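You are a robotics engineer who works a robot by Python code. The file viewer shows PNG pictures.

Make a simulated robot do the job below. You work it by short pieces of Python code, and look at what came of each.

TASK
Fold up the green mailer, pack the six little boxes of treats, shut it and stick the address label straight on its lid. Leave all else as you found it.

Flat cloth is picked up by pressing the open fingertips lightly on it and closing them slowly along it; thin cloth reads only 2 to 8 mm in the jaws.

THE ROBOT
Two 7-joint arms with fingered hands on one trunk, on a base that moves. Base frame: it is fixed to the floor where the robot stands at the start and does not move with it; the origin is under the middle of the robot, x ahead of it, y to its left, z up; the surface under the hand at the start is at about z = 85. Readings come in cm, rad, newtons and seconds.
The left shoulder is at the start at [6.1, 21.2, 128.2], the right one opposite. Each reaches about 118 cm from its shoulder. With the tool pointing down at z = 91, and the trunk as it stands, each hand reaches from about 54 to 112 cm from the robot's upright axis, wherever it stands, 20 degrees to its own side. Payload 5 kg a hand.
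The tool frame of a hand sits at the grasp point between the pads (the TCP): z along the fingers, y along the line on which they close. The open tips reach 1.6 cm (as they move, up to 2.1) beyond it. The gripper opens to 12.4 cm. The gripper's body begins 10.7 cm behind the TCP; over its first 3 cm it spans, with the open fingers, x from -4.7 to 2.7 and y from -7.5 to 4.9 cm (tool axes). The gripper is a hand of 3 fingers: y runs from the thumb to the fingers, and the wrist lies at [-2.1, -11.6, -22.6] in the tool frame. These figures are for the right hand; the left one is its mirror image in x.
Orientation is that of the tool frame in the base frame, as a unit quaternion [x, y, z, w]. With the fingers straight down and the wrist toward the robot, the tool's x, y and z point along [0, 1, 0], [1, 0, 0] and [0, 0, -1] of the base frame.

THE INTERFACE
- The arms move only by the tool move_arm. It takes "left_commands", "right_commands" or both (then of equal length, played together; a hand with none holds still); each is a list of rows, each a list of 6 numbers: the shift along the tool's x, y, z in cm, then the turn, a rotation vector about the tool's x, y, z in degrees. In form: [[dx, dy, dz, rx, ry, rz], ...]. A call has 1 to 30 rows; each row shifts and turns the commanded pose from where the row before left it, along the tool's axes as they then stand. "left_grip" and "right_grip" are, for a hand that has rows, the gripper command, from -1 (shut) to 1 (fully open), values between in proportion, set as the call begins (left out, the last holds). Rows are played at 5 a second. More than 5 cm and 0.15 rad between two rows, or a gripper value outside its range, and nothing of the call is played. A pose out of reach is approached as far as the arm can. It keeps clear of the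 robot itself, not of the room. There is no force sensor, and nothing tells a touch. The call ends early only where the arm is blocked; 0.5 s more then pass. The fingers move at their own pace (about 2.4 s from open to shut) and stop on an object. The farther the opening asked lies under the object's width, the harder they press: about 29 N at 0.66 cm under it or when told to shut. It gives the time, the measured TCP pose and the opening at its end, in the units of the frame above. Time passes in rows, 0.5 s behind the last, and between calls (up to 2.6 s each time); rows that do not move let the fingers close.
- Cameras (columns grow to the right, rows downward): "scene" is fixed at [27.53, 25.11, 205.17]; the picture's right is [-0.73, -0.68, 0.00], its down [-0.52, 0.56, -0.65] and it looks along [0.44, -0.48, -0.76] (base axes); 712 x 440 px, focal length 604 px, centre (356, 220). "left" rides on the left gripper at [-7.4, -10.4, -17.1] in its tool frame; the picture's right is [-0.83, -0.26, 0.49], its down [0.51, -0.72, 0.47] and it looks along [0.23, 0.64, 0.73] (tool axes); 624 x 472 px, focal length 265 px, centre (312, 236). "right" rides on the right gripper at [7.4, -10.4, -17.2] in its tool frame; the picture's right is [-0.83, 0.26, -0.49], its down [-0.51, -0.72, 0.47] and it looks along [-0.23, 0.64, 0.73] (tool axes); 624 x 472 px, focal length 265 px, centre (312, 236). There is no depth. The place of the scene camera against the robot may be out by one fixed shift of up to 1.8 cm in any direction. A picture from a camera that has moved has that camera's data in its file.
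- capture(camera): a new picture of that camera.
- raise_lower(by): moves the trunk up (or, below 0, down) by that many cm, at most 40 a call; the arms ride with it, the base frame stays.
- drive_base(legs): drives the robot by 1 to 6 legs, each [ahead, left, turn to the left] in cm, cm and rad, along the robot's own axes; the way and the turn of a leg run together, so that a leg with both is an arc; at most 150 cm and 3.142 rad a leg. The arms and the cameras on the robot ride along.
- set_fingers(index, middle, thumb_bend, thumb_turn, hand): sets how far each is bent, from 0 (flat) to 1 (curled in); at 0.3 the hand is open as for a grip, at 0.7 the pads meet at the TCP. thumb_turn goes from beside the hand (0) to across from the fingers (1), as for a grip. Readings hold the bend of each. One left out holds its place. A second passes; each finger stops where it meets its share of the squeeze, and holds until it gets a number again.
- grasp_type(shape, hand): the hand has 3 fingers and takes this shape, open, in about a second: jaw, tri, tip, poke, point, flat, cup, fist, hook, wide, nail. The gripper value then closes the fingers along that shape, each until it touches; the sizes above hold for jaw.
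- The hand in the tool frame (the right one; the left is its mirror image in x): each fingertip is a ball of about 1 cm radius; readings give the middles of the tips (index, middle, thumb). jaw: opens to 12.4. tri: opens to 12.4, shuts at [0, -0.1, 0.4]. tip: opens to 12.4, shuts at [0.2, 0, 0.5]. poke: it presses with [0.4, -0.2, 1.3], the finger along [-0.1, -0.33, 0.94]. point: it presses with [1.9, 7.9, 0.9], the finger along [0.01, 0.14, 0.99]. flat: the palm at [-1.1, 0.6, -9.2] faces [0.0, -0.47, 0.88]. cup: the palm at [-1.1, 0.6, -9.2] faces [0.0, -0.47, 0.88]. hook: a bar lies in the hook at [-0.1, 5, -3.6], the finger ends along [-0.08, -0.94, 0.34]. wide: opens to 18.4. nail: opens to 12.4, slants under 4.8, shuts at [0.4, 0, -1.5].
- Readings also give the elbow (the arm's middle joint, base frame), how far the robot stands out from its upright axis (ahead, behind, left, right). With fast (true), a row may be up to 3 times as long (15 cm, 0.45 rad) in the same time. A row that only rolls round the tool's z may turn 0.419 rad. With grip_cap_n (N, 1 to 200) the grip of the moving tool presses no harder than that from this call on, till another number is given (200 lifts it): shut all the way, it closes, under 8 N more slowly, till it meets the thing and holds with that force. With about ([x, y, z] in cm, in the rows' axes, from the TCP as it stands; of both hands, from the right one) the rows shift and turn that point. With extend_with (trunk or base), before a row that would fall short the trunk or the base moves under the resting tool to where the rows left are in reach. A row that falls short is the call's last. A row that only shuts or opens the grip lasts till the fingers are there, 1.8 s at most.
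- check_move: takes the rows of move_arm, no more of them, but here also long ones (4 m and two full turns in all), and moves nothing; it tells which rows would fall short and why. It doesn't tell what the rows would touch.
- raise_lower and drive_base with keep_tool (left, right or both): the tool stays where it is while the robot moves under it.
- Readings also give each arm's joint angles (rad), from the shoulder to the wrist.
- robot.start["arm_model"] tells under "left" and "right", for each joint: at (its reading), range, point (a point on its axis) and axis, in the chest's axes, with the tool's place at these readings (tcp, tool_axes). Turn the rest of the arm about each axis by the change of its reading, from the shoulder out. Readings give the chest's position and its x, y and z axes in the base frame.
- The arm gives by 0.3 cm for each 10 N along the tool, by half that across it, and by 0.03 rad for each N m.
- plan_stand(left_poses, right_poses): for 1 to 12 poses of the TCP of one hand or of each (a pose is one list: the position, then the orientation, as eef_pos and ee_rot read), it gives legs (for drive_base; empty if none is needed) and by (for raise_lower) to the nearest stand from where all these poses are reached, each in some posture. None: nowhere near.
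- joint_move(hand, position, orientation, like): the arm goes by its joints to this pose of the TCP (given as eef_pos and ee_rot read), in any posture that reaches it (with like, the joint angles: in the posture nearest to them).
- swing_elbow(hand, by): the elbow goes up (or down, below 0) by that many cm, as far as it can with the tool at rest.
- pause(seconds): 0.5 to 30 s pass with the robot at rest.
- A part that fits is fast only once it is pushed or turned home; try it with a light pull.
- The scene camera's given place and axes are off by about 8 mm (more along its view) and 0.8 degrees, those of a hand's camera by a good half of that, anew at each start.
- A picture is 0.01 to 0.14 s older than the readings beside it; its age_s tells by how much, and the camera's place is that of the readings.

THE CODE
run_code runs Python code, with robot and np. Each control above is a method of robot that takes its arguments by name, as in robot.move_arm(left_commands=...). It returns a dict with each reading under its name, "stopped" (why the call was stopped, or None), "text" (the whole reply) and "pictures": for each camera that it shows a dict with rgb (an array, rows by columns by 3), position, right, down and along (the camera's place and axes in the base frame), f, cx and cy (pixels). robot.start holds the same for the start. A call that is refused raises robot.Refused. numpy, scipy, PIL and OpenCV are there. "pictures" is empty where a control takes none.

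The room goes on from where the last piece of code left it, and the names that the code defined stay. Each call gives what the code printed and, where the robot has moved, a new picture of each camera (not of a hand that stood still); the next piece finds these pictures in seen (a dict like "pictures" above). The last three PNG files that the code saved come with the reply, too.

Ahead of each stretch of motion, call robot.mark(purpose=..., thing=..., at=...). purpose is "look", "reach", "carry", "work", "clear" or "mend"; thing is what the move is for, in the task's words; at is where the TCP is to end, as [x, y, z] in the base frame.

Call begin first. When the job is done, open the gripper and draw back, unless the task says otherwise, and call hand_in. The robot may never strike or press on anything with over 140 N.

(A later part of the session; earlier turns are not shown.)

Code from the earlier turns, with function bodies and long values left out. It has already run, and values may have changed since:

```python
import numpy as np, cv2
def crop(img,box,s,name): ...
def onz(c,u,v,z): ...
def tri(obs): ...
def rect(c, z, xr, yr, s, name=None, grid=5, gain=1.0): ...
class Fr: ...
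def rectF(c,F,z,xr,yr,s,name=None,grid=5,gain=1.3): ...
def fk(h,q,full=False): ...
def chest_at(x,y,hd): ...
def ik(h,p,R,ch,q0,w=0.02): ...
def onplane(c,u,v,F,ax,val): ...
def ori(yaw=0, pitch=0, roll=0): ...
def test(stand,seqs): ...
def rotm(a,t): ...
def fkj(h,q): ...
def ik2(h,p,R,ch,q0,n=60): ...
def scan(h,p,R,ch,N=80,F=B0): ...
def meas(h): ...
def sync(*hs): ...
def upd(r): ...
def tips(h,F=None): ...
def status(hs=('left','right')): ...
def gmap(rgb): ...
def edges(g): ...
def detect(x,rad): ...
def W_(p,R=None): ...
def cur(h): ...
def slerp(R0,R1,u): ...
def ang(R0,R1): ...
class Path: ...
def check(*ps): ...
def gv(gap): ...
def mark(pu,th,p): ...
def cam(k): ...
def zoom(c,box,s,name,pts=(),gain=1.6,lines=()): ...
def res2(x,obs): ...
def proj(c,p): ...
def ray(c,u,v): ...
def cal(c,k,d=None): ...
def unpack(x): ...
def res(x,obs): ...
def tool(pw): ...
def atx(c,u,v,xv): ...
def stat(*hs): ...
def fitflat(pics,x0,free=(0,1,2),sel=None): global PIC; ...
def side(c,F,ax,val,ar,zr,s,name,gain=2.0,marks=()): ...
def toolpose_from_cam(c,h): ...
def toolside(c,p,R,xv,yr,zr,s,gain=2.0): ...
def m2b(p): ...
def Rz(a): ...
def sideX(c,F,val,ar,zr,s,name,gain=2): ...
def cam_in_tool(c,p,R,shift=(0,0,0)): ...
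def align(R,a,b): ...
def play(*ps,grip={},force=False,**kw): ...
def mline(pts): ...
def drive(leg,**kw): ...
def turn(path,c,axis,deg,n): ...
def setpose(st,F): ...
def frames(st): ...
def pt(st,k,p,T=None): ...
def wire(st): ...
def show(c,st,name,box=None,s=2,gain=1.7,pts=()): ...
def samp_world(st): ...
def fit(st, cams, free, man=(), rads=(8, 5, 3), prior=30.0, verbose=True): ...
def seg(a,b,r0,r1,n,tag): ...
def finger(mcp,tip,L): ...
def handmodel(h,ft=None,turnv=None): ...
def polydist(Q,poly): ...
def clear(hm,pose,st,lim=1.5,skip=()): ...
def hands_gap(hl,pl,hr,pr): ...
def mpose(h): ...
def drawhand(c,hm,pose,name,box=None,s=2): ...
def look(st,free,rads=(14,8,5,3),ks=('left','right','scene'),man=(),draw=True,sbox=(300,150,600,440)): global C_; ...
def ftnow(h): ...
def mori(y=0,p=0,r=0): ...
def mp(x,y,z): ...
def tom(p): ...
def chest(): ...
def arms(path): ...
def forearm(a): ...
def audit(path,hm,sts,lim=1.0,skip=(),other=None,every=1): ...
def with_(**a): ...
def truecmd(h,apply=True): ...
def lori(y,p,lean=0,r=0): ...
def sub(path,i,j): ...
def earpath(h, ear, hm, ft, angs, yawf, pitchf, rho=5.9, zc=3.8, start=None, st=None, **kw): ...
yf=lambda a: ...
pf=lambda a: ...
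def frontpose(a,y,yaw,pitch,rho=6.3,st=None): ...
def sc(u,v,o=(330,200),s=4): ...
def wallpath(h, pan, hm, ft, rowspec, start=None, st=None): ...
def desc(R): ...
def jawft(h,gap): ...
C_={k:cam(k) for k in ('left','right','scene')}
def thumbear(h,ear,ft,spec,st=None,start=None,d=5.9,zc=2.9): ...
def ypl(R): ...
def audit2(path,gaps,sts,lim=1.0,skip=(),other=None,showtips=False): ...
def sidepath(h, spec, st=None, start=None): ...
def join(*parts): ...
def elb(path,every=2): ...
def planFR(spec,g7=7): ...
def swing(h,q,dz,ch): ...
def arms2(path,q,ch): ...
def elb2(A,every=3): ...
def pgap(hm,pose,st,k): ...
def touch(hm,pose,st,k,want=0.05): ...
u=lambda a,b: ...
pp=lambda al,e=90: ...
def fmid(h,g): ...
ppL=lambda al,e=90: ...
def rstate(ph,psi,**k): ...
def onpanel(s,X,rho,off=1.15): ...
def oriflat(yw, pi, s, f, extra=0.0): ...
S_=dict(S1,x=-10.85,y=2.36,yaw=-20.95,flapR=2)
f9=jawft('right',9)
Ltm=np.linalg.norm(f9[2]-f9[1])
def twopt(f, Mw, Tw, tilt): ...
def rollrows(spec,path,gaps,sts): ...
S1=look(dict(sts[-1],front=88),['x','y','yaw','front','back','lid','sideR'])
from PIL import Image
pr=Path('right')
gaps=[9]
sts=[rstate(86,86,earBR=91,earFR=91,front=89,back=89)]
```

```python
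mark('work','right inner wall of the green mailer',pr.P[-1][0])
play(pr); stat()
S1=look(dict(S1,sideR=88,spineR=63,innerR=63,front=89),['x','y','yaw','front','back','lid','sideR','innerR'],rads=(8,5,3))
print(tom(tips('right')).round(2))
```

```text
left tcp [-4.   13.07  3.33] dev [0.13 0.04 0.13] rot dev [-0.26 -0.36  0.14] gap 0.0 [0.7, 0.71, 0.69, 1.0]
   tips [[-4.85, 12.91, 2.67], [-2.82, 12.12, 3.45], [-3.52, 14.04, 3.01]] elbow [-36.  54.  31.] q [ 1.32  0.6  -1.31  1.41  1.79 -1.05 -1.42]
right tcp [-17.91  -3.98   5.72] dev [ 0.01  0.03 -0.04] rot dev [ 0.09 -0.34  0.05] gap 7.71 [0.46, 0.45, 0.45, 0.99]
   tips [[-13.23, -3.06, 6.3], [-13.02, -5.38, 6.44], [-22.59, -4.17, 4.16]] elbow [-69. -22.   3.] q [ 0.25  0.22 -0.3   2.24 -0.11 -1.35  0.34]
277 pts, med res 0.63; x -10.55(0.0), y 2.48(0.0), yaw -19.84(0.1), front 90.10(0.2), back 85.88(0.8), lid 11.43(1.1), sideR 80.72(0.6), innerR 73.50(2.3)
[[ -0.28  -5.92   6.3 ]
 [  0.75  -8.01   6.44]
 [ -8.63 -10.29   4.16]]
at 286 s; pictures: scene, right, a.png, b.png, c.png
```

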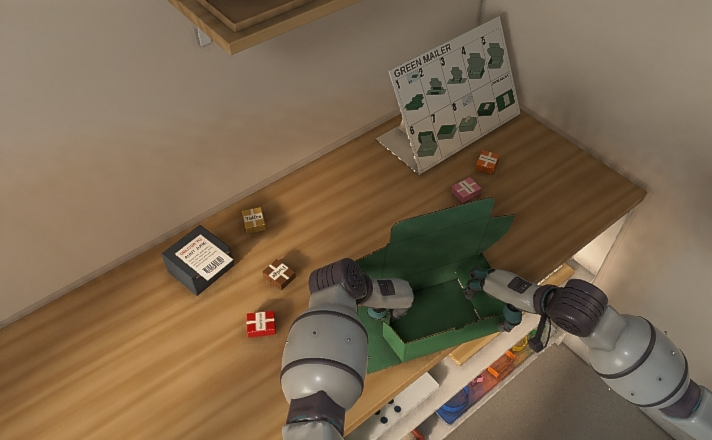

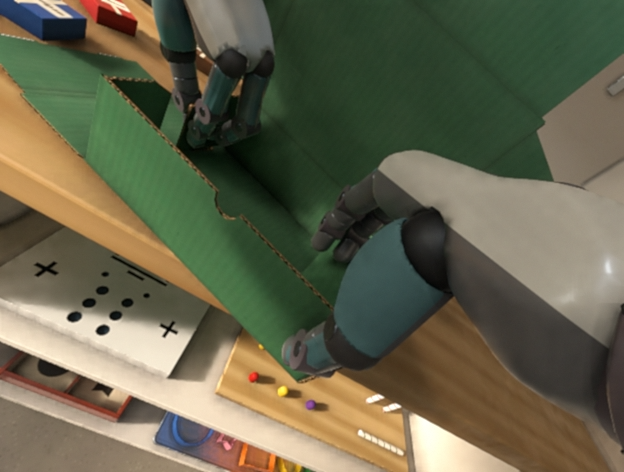

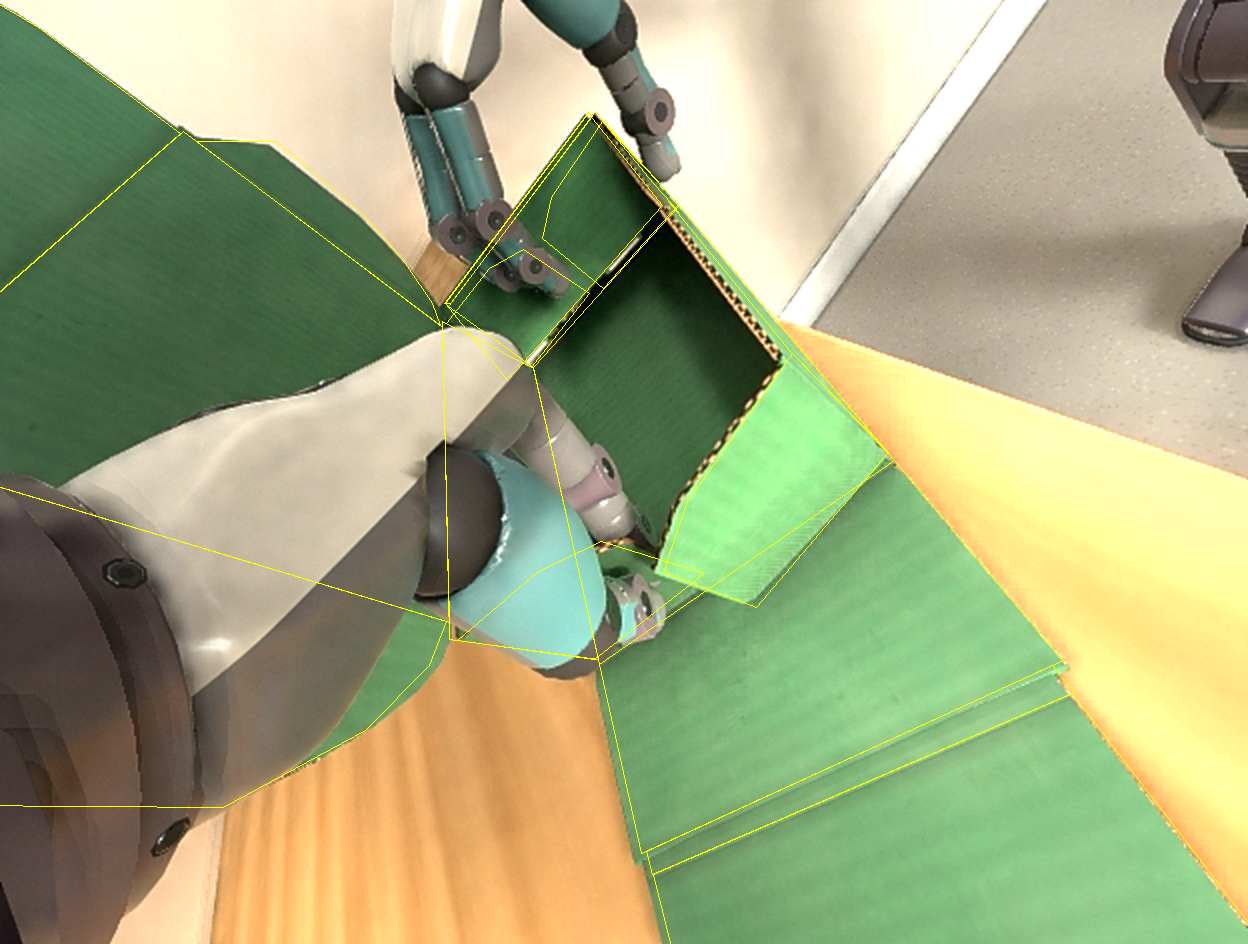

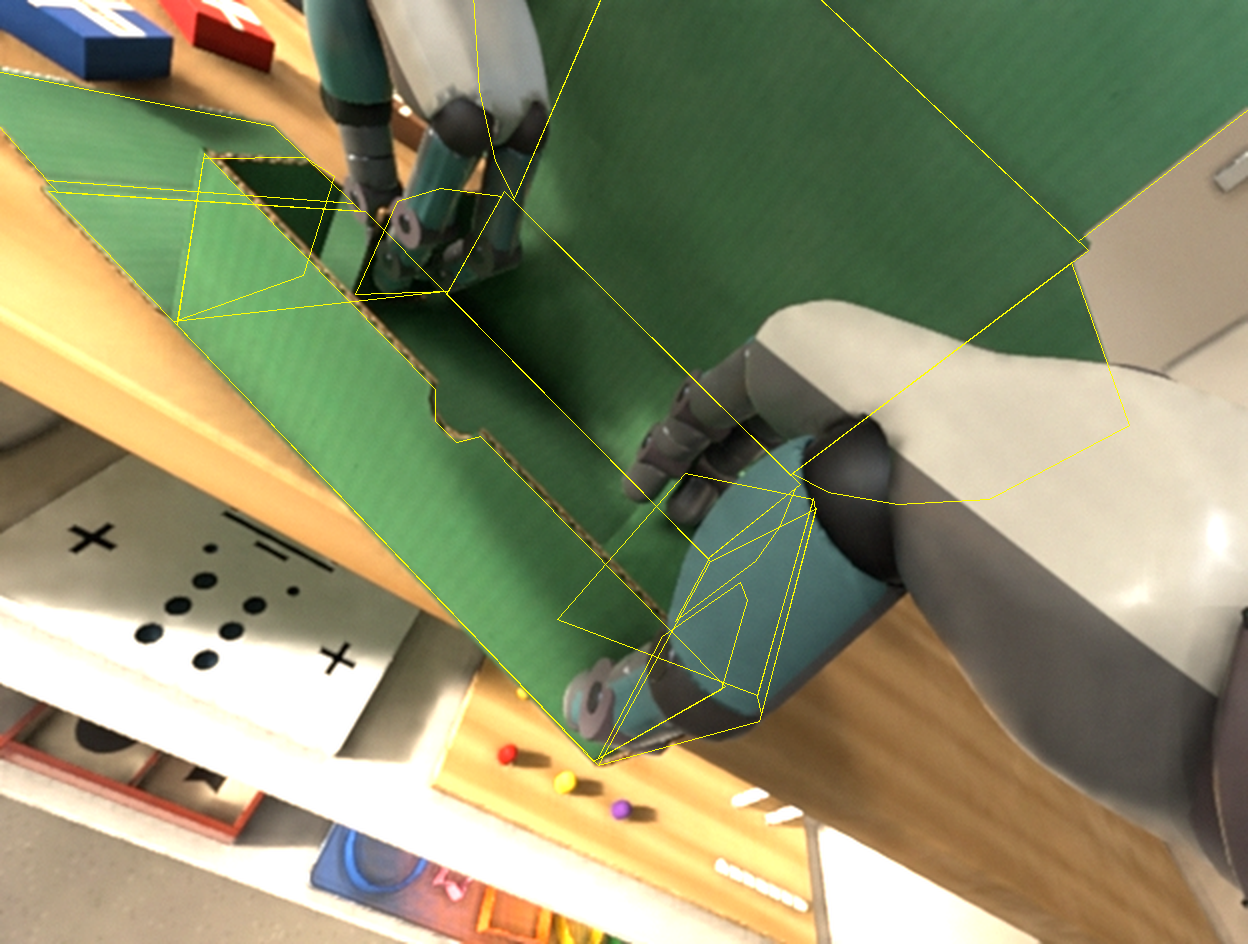

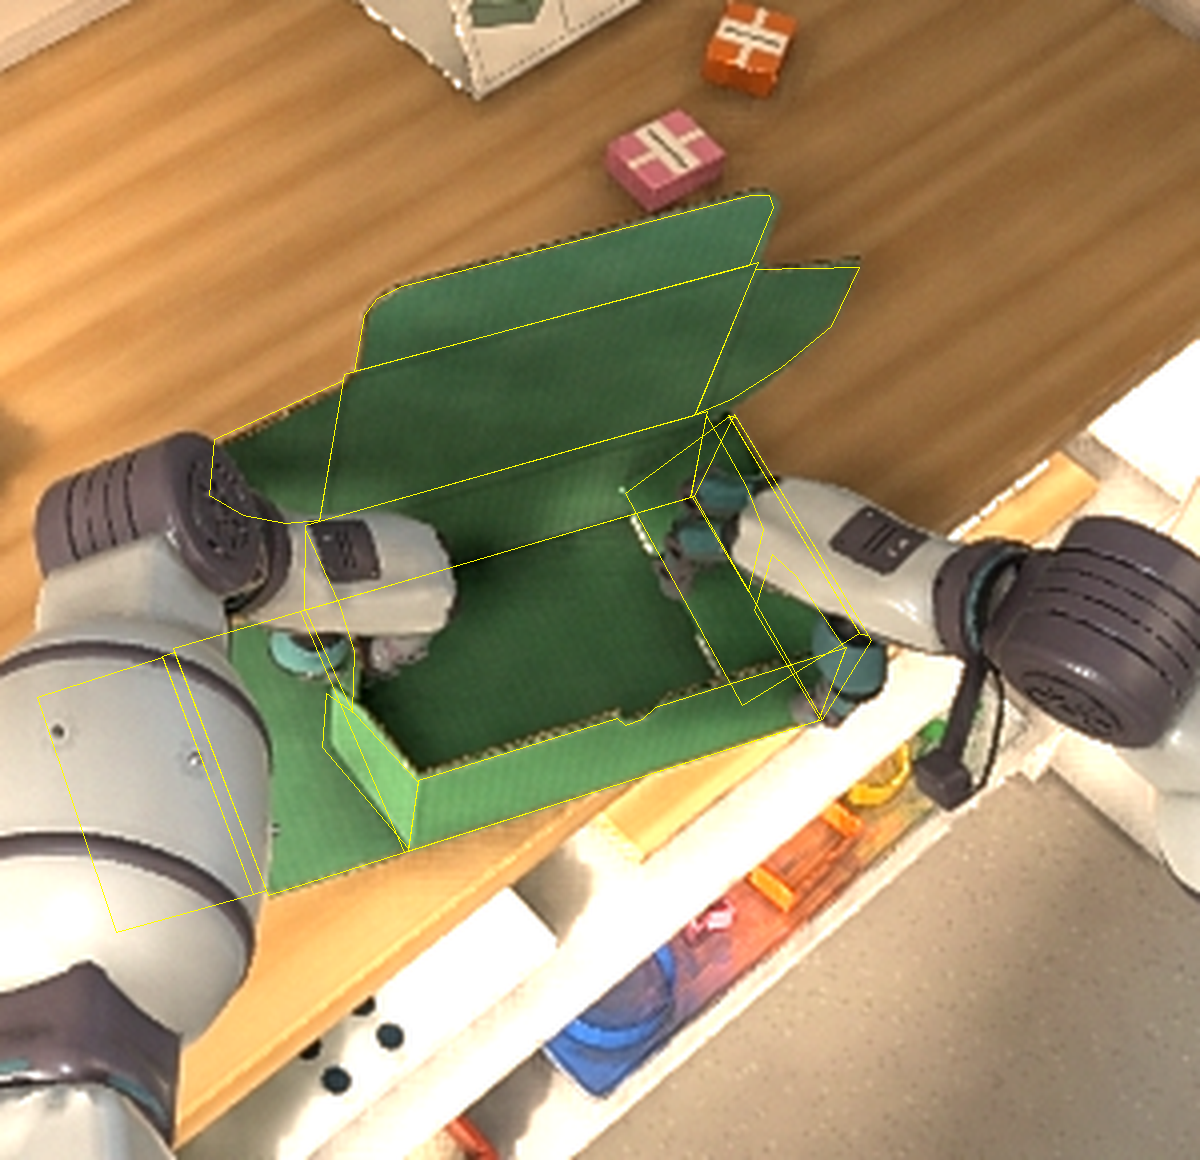

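```python
r=robot.capture(camera='right'); print(r['text'][:1500])
print(ftnow('right').round(2)); print(ftnow('left').round(2))
print(ypl(cur('right')[1]))
```

```text
taken
[[ 0.74  4.77  0.54]
 [-1.66  4.95  0.58]
 [-0.08 -4.83  0.39]]
[[-0.98  0.53  0.64]
 [ 1.34  0.62  0.37]
 [ 0.01 -1.1   0.51]]
(np.float64(22.9), np.float64(13.4), np.float64(-2.5))
at 286 s; pictures: scene
```

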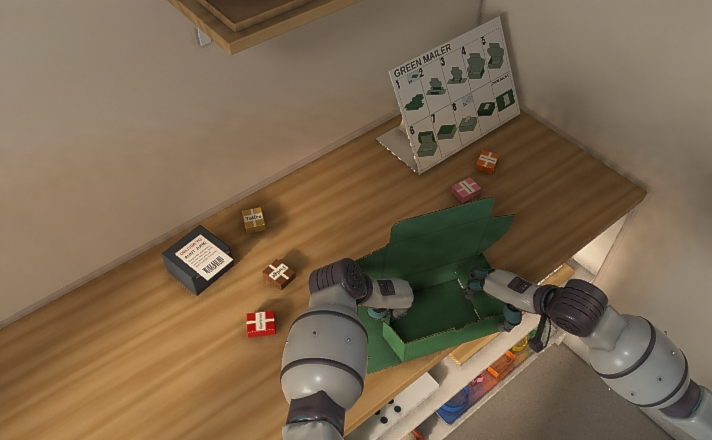

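```python
S_.update(x=-10.55,y=2.48,yaw=-19.84,back=86,lid=11,front=90); Rm=Rz(S_['yaw'])
print(tom(tips('right')).round(2),ypl(cur('right')[1]))
s0=rstate(82,126,earBR=88,earFR=88)
pr=Path('right'); gaps=[7.7]; sts=[s0]
def midpose(g,m,yw,pi,ro=0):
    f=jawft('right',g); R=mori(yw,pi,ro); return mp(*m)-R@f[1],R
specA=[(7.7,(0.1,-8.0,6.45),29,12.5,-2),(7.7,(-0.5,-8.1,6.5),36,11.5,-2),(7.7,(-0.8,-8.15,6.5),43,10.5,-1),(7.7,(-0.8,-8.15,6.5),50,10,-1),(7.7,(-0.6,-8.15,6.5),57,9,0),(7.7,(-0.4,-8.15,6.5),64,9,0)]
specB=[(7.0,(-0.2,-8.1,6.4),71,8,0),(6.3,(0,-8.05,6.3),78,8,0),(5.6,(0.2,-8.0,6.15),84,7,0),(4.9,(0.4,-7.95,6.0),88,7,0),(4.4,(0.5,-7.9,5.8),89,6,0)]
for g,m,yw,pi,ro in specA+specB:
    pr.P.append(midpose(g,m,yw,pi,ro)); gaps.append(g); sts.append(s0)
audit2(pr,gaps,sts,showtips=True)
```

```text
[[ -0.64  -6.12   6.3 ]
 [  0.35  -8.24   6.44]
 [ -9.07 -10.34   4.16]] (np.float64(21.8), np.float64(13.4), np.float64(-2.5))
0  el [-69. -22.   3.] m0.27     front/thumbT -0.2 front/thumb3 0.4 innerR/middleT 0.4 innerR/thumbT 0.9 innerR/thumb3 1.0 [[-0.6, -6.0, 6.4], [0.3, -8.3, 6.5], [-9.1, -10.3, 4.3]]
1  el [-69. -25.   4.] m0.27     front/thumbT -0.3 front/thumb3 0.3 earFR/thumbT 0.4 innerR/middleT 0.5 earFR/thumb3 0.6 front/thumb2 0.9 earFR/thumb2 1.0 innerR/thumb3 1.0 [[-1.1, -5.9, 6.4], [0.1, -8.0, 6.4], [-9.0, -11.2, 4.5]]
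2  el [-68. -28.   5.] m0.27     earFR/thumbT -0.1 front/thumbT -0.1 sideR/thumbT 0.3 earFR/thumb3 0.4 front/thumb3 0.4 innerR/middleT 0.5 sideR/thumb3 0.6 [[-2.0, -6.1, 6.5], [-0.5, -8.1, 6.5], [-9.2, -12.4, 4.7]]
3  el [-68. -31.   6.] m0.28     sideR/thumbT -0.4 earFR/thumbT 0.1 front/thumbT 0.1 sideR/thumb3 0.1 innerR/middleT 0.5 sideR/thumb2 0.6 earFR/thumb3 0.7 front/thumb3 0.7 [[-2.5, -6.4, 6.5], [-0.8, -8.2, 6.5], [-8.9, -13.5, 4.9]]
4  el [-67. -34.   7.] m0.31     sideR/thumbT -0.1 sideR/thumb3 0.2 innerR/middleT 0.5 sideR/thumb2 0.6 earFR/thumbT 0.8 front/thumbT 0.8 spineR/thumb2 0.8 spineR/thumb3 0.8 [[-2.7, -6.6, 6.5], [-0.8, -8.2, 6.5], [-8.2, -14.5, 5.0]]
5  el [-65. -36.   9.] m0.36     innerR/middleT 0.5 sideR/thumbT 0.7 [[-2.7, -6.9, 6.6], [-0.6, -8.2, 6.5], [-7.2, -15.3, 5.2]]
6  el [-64. -38.  10.] m0.40     innerR/middleT 0.5 [[-2.6, -7.1, 6.6], [-0.4, -8.2, 6.5], [-6.1, -16.1, 5.2]]
7  el [-62. -39.  12.] m0.46     innerR/middleT 0.4 innerR/indexT 0.9 [[-2.5, -7.4, 6.4], [-0.2, -8.1, 6.4], [-4.7, -16.0, 5.3]]
8  el [-60. -40.  13.] m0.52     innerR/middleT 0.4 innerR/indexT 0.7 [[-2.4, -7.6, 6.3], [0.0, -8.0, 6.3], [-3.3, -15.8, 5.3]]
9  el [-58. -40.  14.] m0.58     innerR/middleT 0.3 innerR/indexT 0.4 sideR/thumbT 0.7 [[-2.2, -7.8, 6.2], [0.2, -8.0, 6.2], [-2.2, -15.4, 5.4]]
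10  el [-57. -40.  14.] m0.62     innerR/indexT 0.2 innerR/middleT 0.2 sideR/thumbT 0.2 sideR/thumb3 0.5 spineR/thumb3 0.8 earFR/thumbT 0.9 sideR/thumb2 0.9 spineR/thumb2 0.9 [[-2.0, -7.9, 6.0], [0.4, -8.0, 6.0], [-1.5, -14.8, 5.3]]
11  el [-56. -40.  14.] m0.63     sideR/thumbT -0.3 innerR/middleT 0.0 innerR/indexT 0.1 sideR/thumb3 0.1 earFR/thumbT 0.4 spineR/thumb3 0.4 sideR/thumb2 0.5 spineR/thumb2 0.5 [[-1.9, -7.9, 5.8], [0.5, -7.9, 5.8], [-1.2, -14.3, 5.3]]
at 286 s; pictures: none, as the robot has not moved
```

```python
s0=rstate(83,123,earBR=88,earFR=88)
pr=Path('right'); gaps=[7.7]; sts=[s0]
specA=[(8.4,(0.1,-8.2,6.45),26,12.5,-2),(9.1,(-0.4,-8.2,6.45),33,11.5,-2),(9.5,(-0.9,-8.2,6.45),40,10.5,-1),(9.5,(-1.0,-8.2,6.45),47,10,-1),(9.5,(-0.9,-8.2,6.45),54,9,0),(9.5,(-0.7,-8.2,6.45),61,9,0)]
specB=[(9.0,(-0.5,-8.2,6.4),67,8,0),(8.2,(-0.3,-8.15,6.35),73,8,0),(7.4,(-0.1,-8.1,6.3),78,7,0),(6.6,(0.1,-8.05,6.2),83,7,0),(5.8,(0.3,-8.0,6.05),86,7,0),(5.0,(0.4,-7.95,5.85),88,6,0),(4.4,(0.5,-7.9,5.6),89,5,0)]
for g,m,yw,pi,ro in specA+specB:
    pr.P.append(midpose(g,m,yw,pi,ro)); gaps.append(g); sts.append(s0)
audit2(pr,gaps,sts,showtips=True,other=(handmodel('left'),Path('left')))
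_=check(pr)
```

```text
0  el [-69. -22.   3.] m0.27     front/thumbT -0.2 innerR/middleT -0.0 front/thumb3 0.4 innerR/middle3 1.0 [[-0.6, -6.0, 6.4], [0.3, -8.3, 6.5], [-9.1, -10.3, 4.3]]
1  el [-69. -24.   3.] m0.26     innerR/middleT 0.0 front/thumbT 0.5 earFR/thumbT 0.9 innerR/middle3 1.0 [[-1.0, -6.0, 6.4], [0.1, -8.2, 6.4], [-9.8, -11.2, 4.3]]
2  el [-69. -27.   4.] m0.25     innerR/middleT 0.0 [[-1.8, -6.2, 6.4], [-0.4, -8.2, 6.4], [-10.4, -12.8, 4.4]]
3  el [-69. -30.   5.] m0.26     innerR/middleT 0.0 [[-2.6, -6.4, 6.5], [-0.9, -8.2, 6.4], [-10.6, -14.2, 4.5]]
4  el [-68. -33.   7.] m0.28     innerR/middleT 0.0 innerR/indexT 0.9 [[-2.9, -6.6, 6.5], [-1.0, -8.2, 6.4], [-9.9, -15.4, 4.6]]
5  el [-67. -36.   8.] m0.32     innerR/middleT 0.0 innerR/indexT 0.8 [[-3.0, -6.8, 6.5], [-0.9, -8.2, 6.4], [-8.9, -16.4, 4.8]]
6  el [-66. -38.  10.] m0.37     innerR/middleT 0.0 innerR/indexT 0.7 [[-2.9, -7.1, 6.5], [-0.7, -8.2, 6.4], [-7.6, -17.4, 4.8]]
7  el [-64. -39.  11.] m0.42     innerR/middleT -0.0 innerR/indexT 0.5 [[-2.8, -7.3, 6.5], [-0.5, -8.2, 6.4], [-6.3, -17.6, 5.1]]
8  el [-62. -40.  12.] m0.47     innerR/middleT -0.0 innerR/indexT 0.4 [[-2.7, -7.5, 6.4], [-0.3, -8.2, 6.4], [-4.8, -17.4, 5.1]]
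9  el [-60. -40.  13.] m0.52     innerR/middleT -0.0 innerR/indexT 0.2 [[-2.5, -7.7, 6.4], [-0.1, -8.1, 6.3], [-3.6, -16.9, 5.3]]
10  el [-59. -40.  14.] m0.57     innerR/middleT -0.1 innerR/indexT 0.1 innerR/middle3 1.0 [[-2.3, -7.8, 6.2], [0.1, -8.1, 6.2], [-2.6, -16.4, 5.3]]
11  el [-58. -40.  14.] m0.60     innerR/middleT -0.2 innerR/indexT -0.1 innerR/index3 0.9 innerR/middle3 0.9 [[-2.1, -7.9, 6.1], [0.3, -8.0, 6.0], [-1.9, -15.7, 5.3]]
12  el [-57. -40.  14.] m0.62     innerR/indexT -0.3 innerR/middleT -0.3 sideR/thumbT 0.4 sideR/thumb3 0.7 innerR/index3 0.8 innerR/middle3 0.8 spineR/thumb3 1.0 [[-2.0, -7.9, 5.9], [0.4, -8.0, 5.8], [-1.5, -14.9, 5.3]]
13  el [-56. -40.  14.] m0.63     innerR/indexT -0.5 innerR/middleT -0.5 sideR/thumbT -0.2 sideR/thumb3 0.2 earFR/thumbT 0.4 innerR/index3 0.6 innerR/middle3 0.6 sideR/thumb2 0.6 [[-1.9, -7.9, 5.6], [0.5, -7.9, 5.6], [-1.2, -14.3, 5.2]]
13 rows; every row is in reach
right fingertips at the last pose, as now bent (base frame): [[58.3, -47.2, 90.7], [60.5, -48.2, 90.8], [54.4, -56.0, 90.0]]
at 286 s; pictures: scene
```

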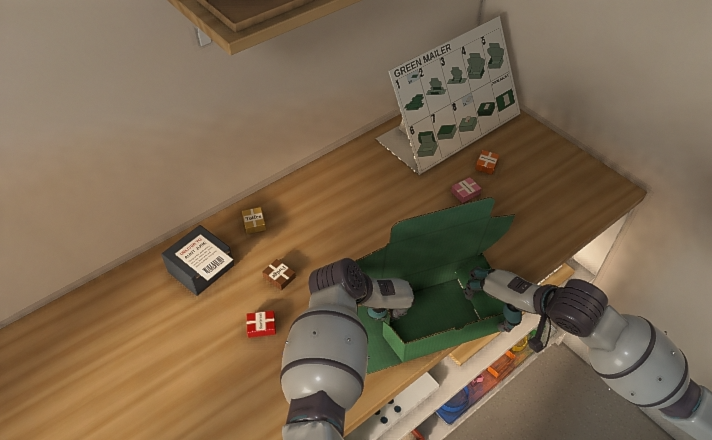

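```python
mark('work','right inner wall of the green mailer',pr.P[-1][0])
play(sub(pr,0,6),grip={'right':gv(9.5)}); stat('right'); print(tom(tips('right')).round(2))
play(sub(pr,6,13),grip={'right':gv(4.4)}); stat(); print(tom(tips('right')).round(2))
S1=look(dict(S1,sideR=87,spineR=67,innerR=67,front=86),['x','y','yaw','front','back','lid','sideR','innerR'],rads=(8,5,3))
```

```text
right tcp [-19.39  -7.69   5.98] dev [-0.03 -0.1  -0.04] rot dev [-0.37 -0.32  0.35] gap 9.54 [0.4, 0.39, 0.39, 0.99]
   tips [[-15.67, -3.29, 6.39], [-14.15, -5.08, 6.34], [-23.6, -11.51, 4.78]] elbow [-66. -39.  11.] q [ 0.35  0.6  -0.24  2.15  0.81 -1.21 -0.17]
[[ -2.86  -7.17   6.39]
 [ -0.82  -8.33   6.34]
 [ -7.53 -17.59   4.78]]
left tcp [-3.99 13.09  3.34] dev [0.14 0.05 0.14] rot dev [-0.37 -0.35  0.13] gap 0.0 [0.7, 0.71, 0.69, 1.0]
   tips [[-4.84, 12.92, 2.68], [-2.86, 12.07, 3.34], [-3.51, 14.05, 3.02]] elbow [-36.  54.  31.] q [ 1.32  0.6  -1.31  1.41  1.79 -1.05 -1.42]
right tcp [-15.41  -7.57   5.86] dev [-0.02  0.01  0.05] rot dev [-0.15 -0.    0.27] gap 6.1 [0.5, 0.45, 0.54, 1.0]
   tips [[-14.82, -3.33, 5.75], [-12.28, -3.47, 5.88], [-16.68, -10.65, 5.27]] elbow [-56. -40.  14.] q [ 0.61  0.64 -0.38  1.88  1.22 -1.34 -0.66]
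[[ -2.05  -6.91   5.75]
 [  0.39  -6.18   5.88]
 [ -1.31 -14.43   5.27]]
252 pts, med res 0.95; x -10.91(0.0), y 2.39(0.0), yaw -19.27(0.1), front 88.68(0.6), back 86.43(0.6), lid 10.01(0.9), sideR 81.68(0.5), innerR 79.22(2.2)
at 290 s; pictures: scene, right, a.png, b.png, c.png
```

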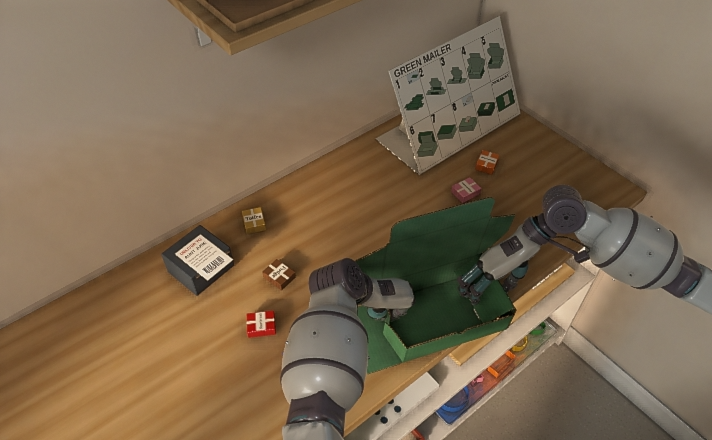

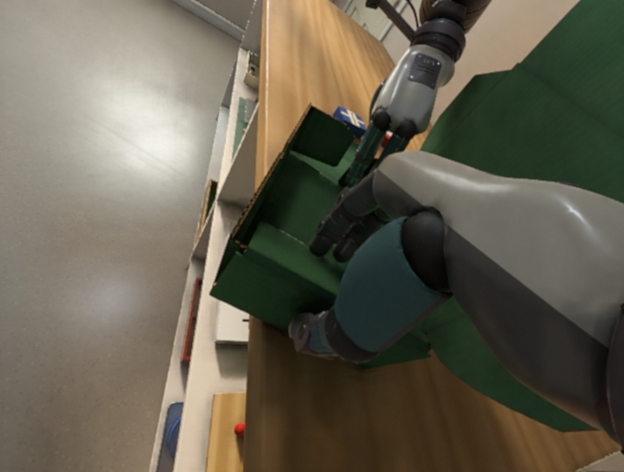

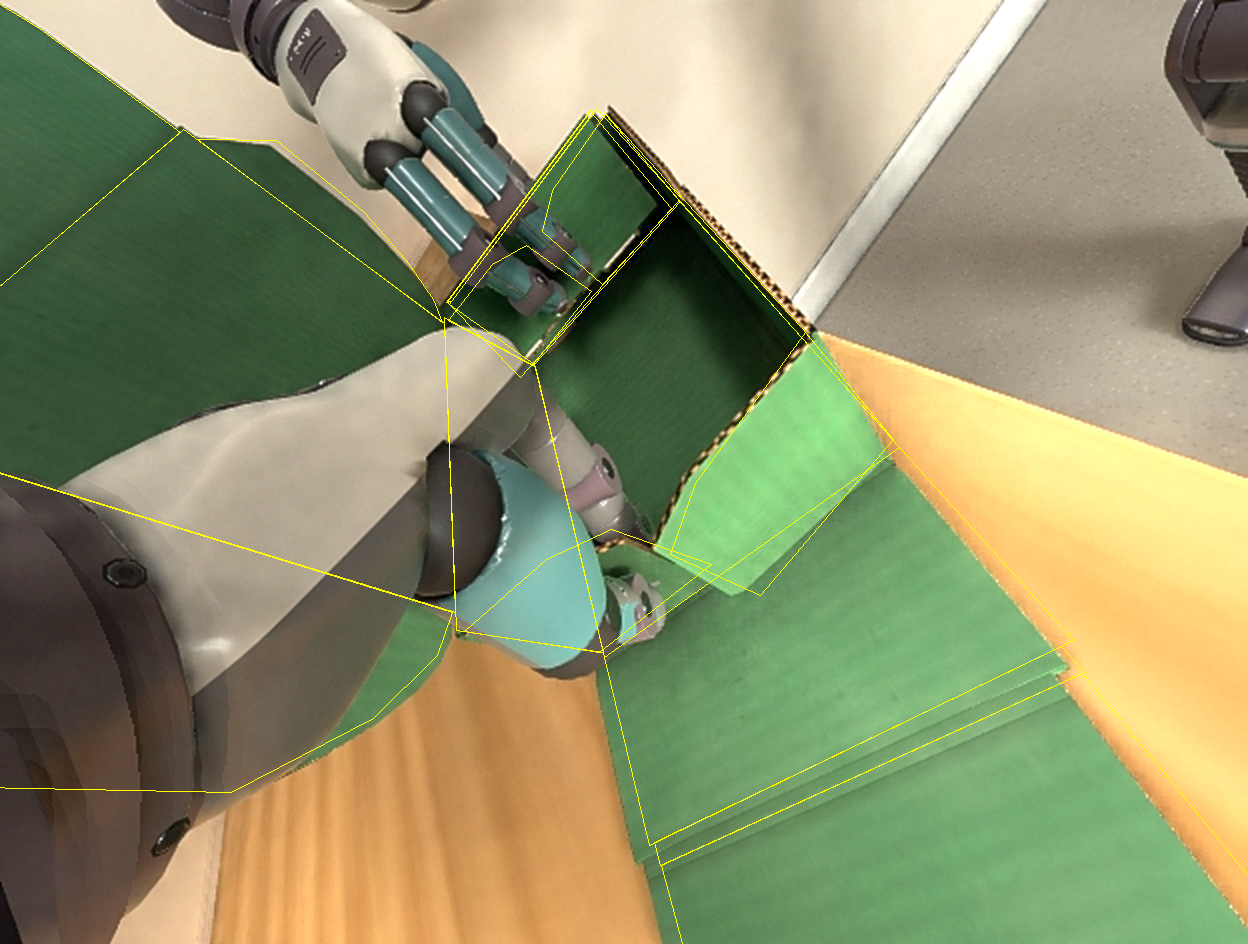

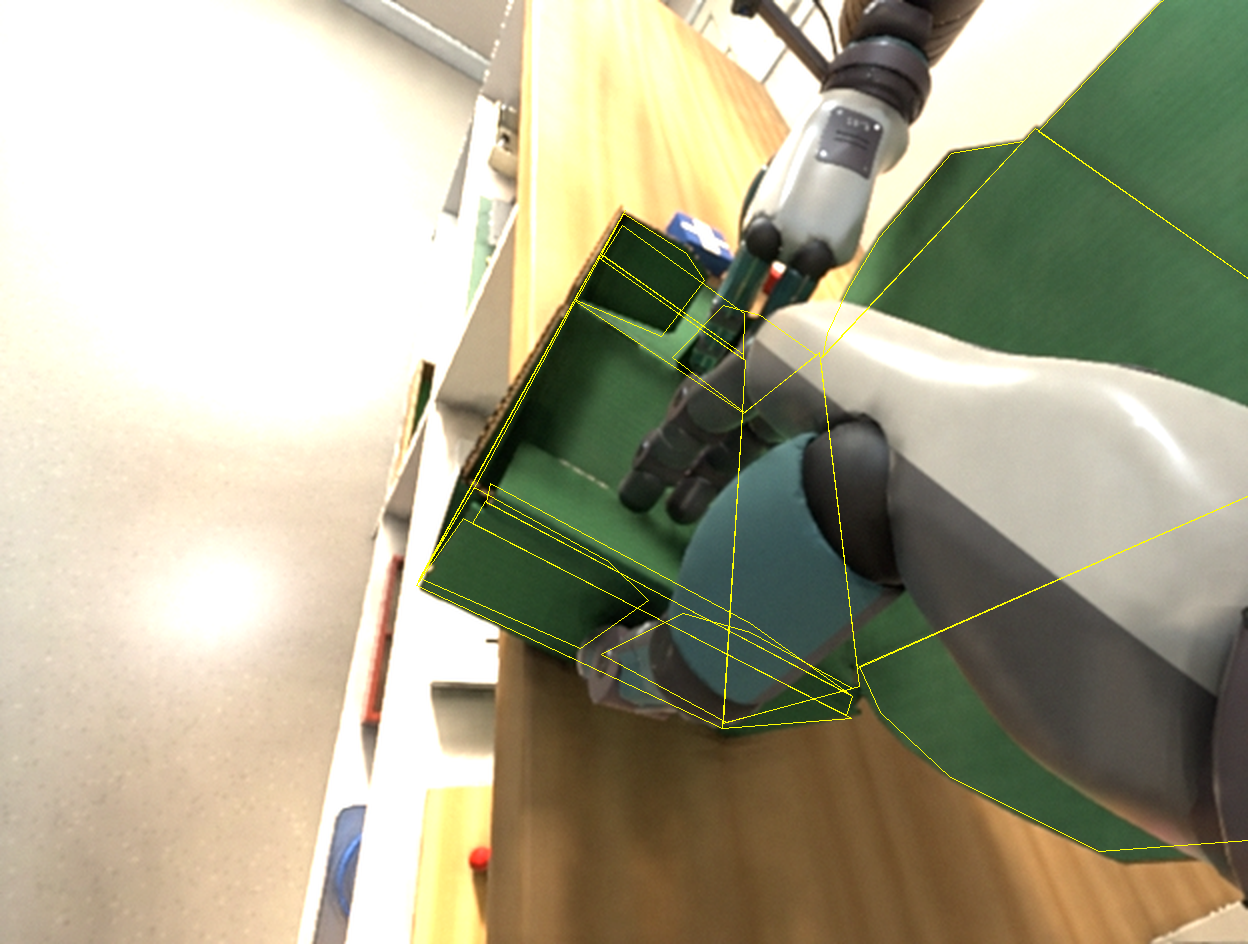

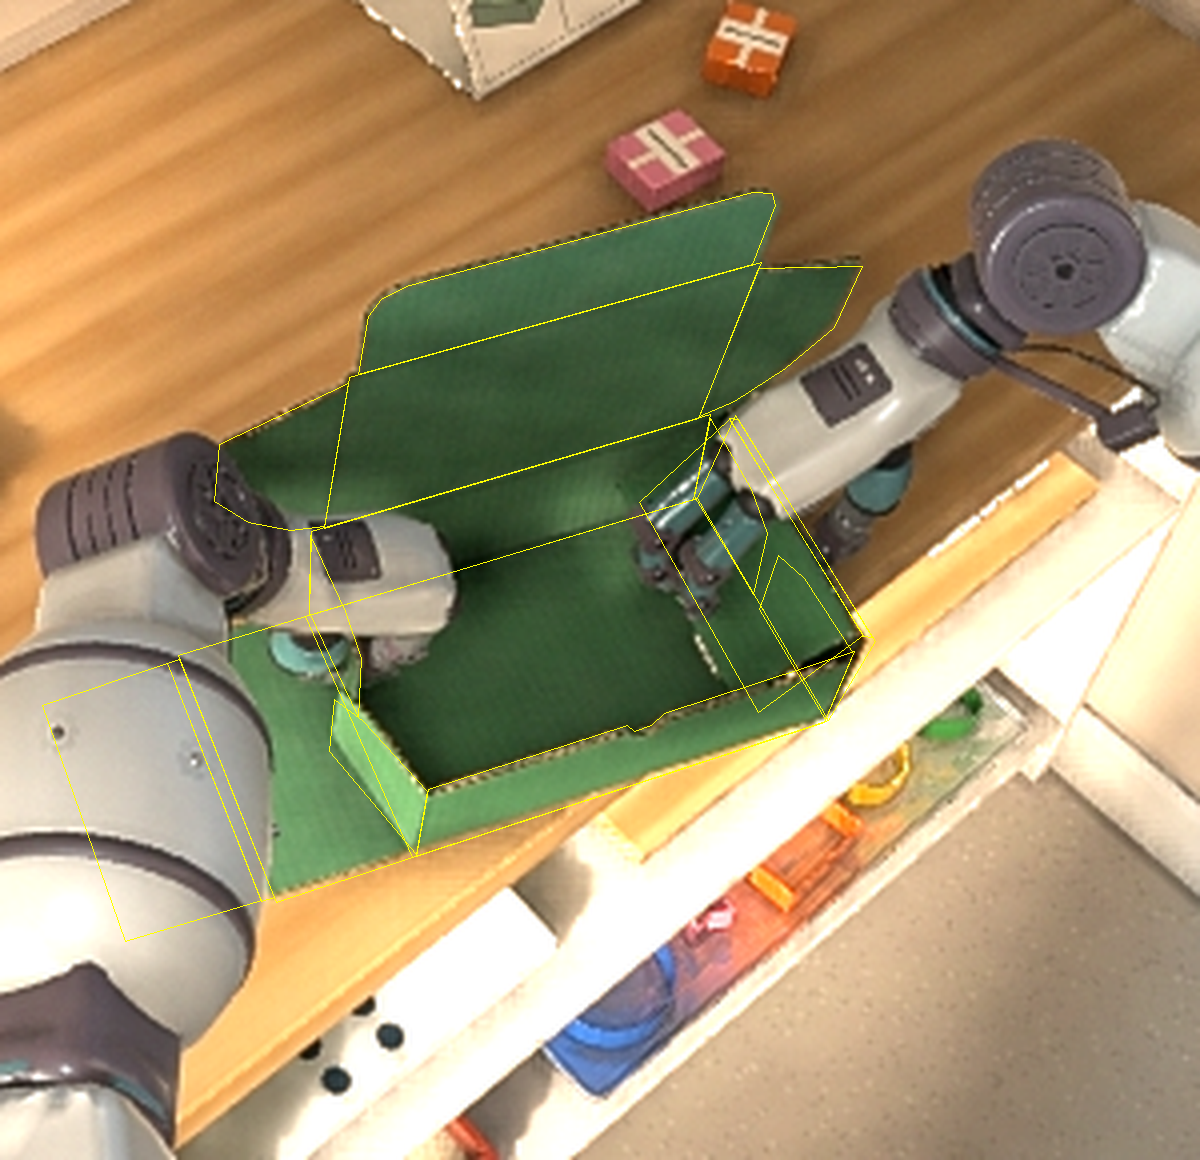

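```python
print(ftnow('right').round(2)); p,R=mpose('right'); print(tom(ftnow('right')@R.T+p).round(2))
S1=look(dict(S1,x=-10.55,y=2.48,yaw=-19.84,sideR=84,spineR=63,innerR=63,front=82,earFL=73),['x','y','yaw','front','back','lid','sideR','earFL'],rads=(8,5,3),draw=False)
show(C_['left'],S1,'a.png',(200,30,440,230),5); zoom(C_['right'],(190,190,370,340),7,'b.png',gain=3); zoom(C_['left'],(200,30,440,230),5,'c.png',gain=2.5)
```

```text
[[ 0.82  4.08  0.61]
 [-1.61  4.85  0.57]
 [ 0.04 -3.38  0.47]]
[[ -1.93  -6.98   5.6 ]
 [  0.51  -6.24   5.7 ]
 [ -1.25 -14.43   5.1 ]]
261 pts, med res 1.00; x -10.89(0.0), y 2.32(0.0), yaw -19.22(0.1), front 88.27(0.6), back 87.25(0.6), lid 8.97(0.8), sideR 82.42(0.5), earFL 72.01(1.4)
at 290 s; pictures: scene, a.png, b.png, c.png
```

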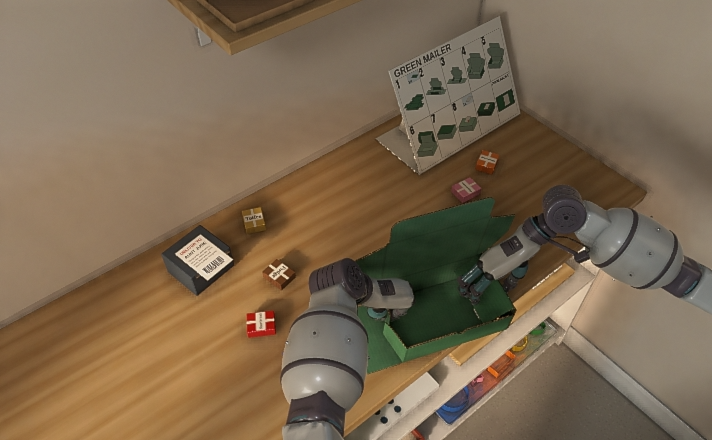

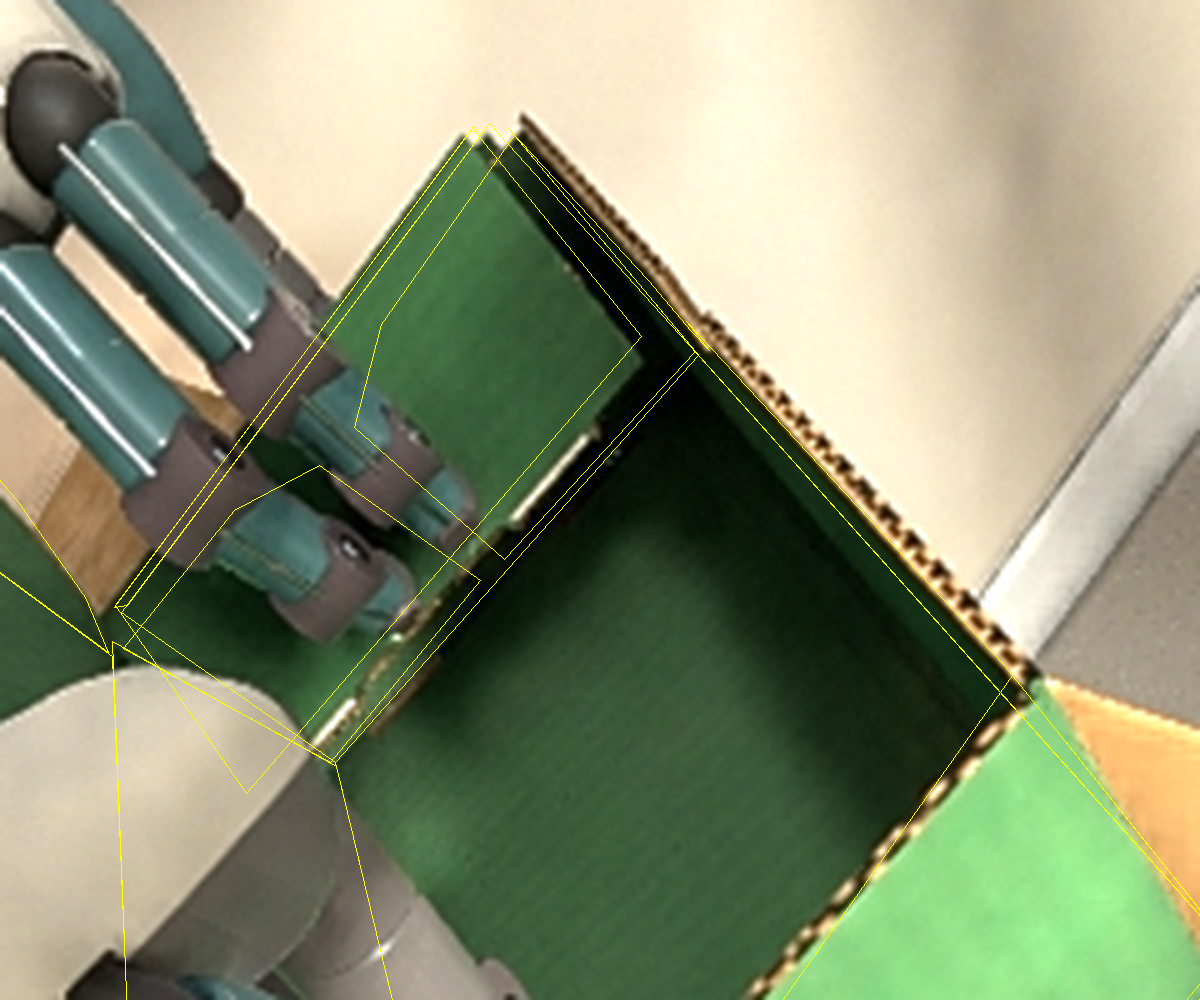

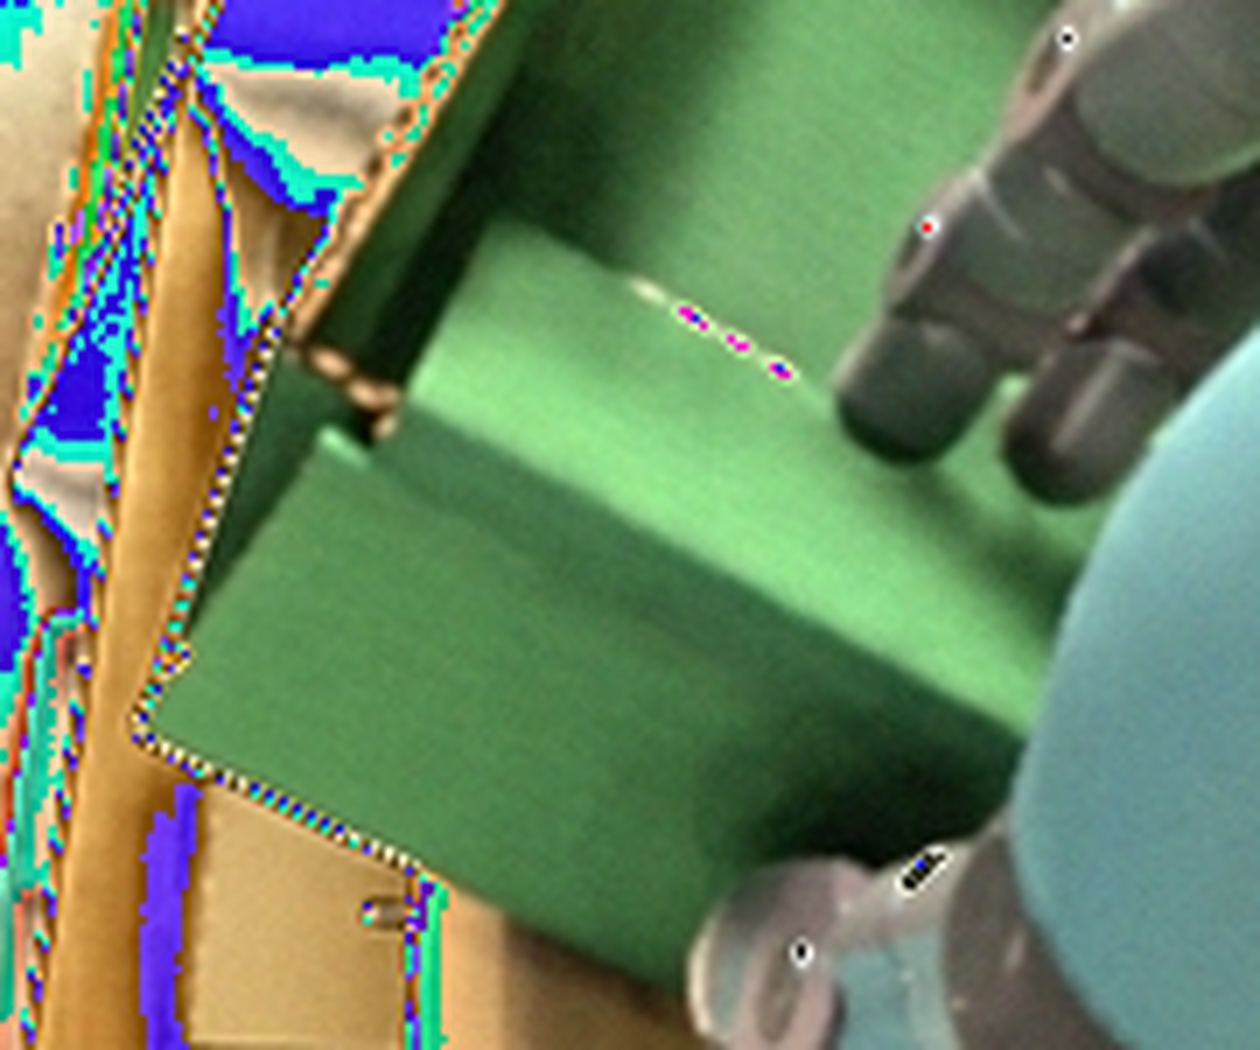

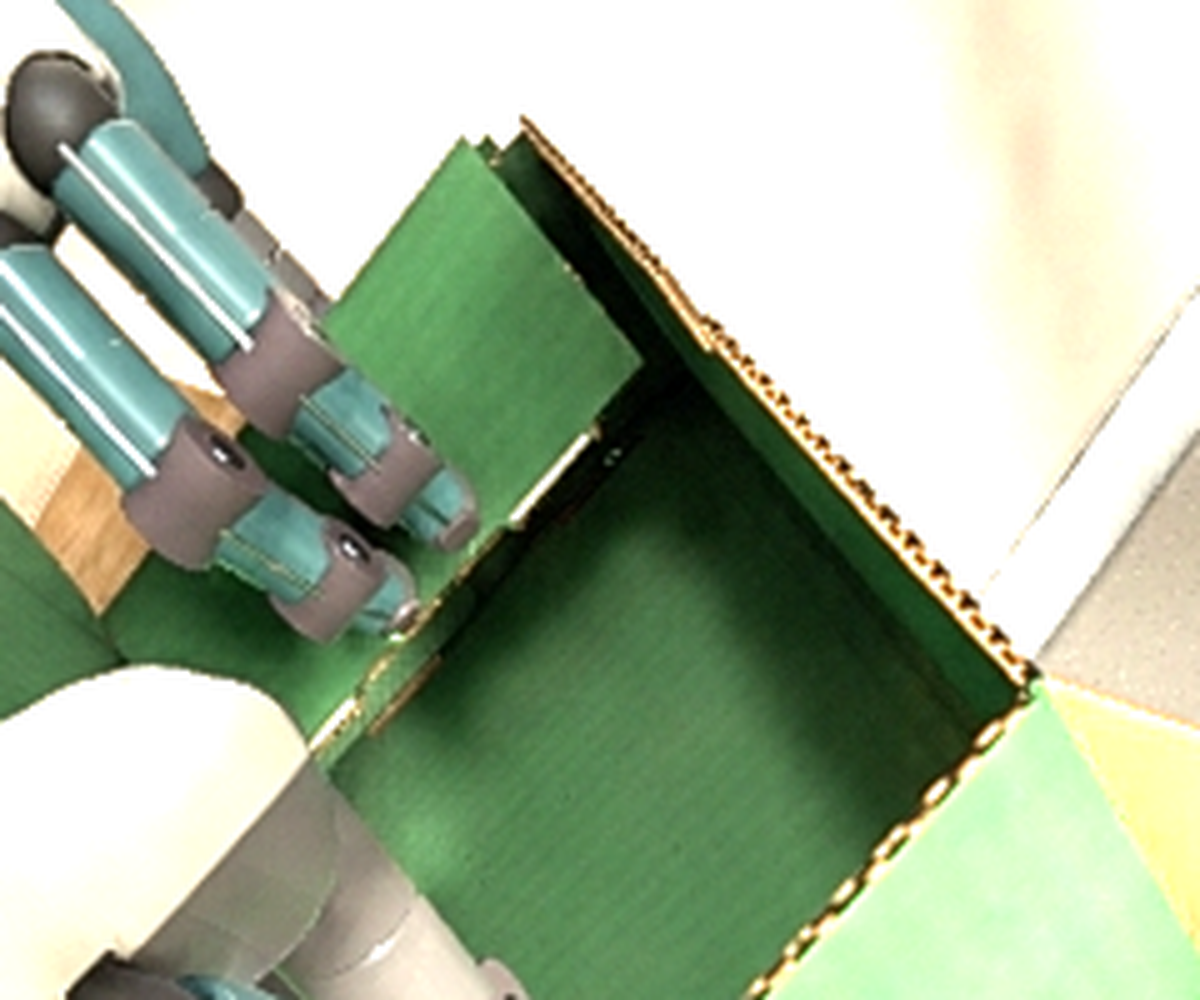

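```python
p,R=cur('right'); print(tom(p))
pr=Path('right').to(mp(-1.1,-11.9,4.6),mori(89,2),n=5)
mark('work','right inner wall of the green mailer',pr.P[-1][0])
play(pr,grip={'right':-1}); stat(); print(tom(tips('right')).round(2))
p,R=mpose('right'); print(tom(ftnow('right')@R.T+p).round(2))
C_={k:cam(k) for k in('left','right','scene')}
zoom(C_['right'],(190,170,400,360),5,'b.png',gain=2.5); zoom(C_['left'],(200,30,440,230),5,'a.png',gain=2.5)
```

```text
[ -1.15 -11.1    5.81]
left tcp [-3.99 13.07  3.35] dev [0.14 0.03 0.15] rot dev [-0.36 -0.35  0.02] gap 0.0 [0.7, 0.71, 0.69, 1.0]
   tips [[-4.84, 12.91, 2.69], [-2.86, 12.05, 3.35], [-3.51, 14.03, 3.03]] elbow [-36.  54.  31.] q [ 1.32  0.6  -1.31  1.41  1.79 -1.05 -1.42]
right tcp [-15.59  -8.18   4.42] dev [ 0.04  0.16 -0.18] rot dev [0.24 0.01 0.05] gap 4.96 [0.54, 0.5, 0.58, 1.0]
   tips [[-15.04, -4.57, 4.1], [-12.77, -4.86, 4.04], [-16.54, -10.57, 4.18]] elbow [-56. -40.  15.] q [ 0.61  0.64 -0.4   1.87  1.19 -1.36 -0.65]
[[ -1.83  -8.16   4.1 ]
 [  0.41  -7.66   4.04]
 [ -1.2  -14.31   4.18]]
[[ -1.76  -8.36   4.1 ]
 [  0.55  -7.81   4.2 ]
 [ -1.11 -14.47   4.2 ]]
at 292 s; pictures: scene, right, b.png, a.png
```

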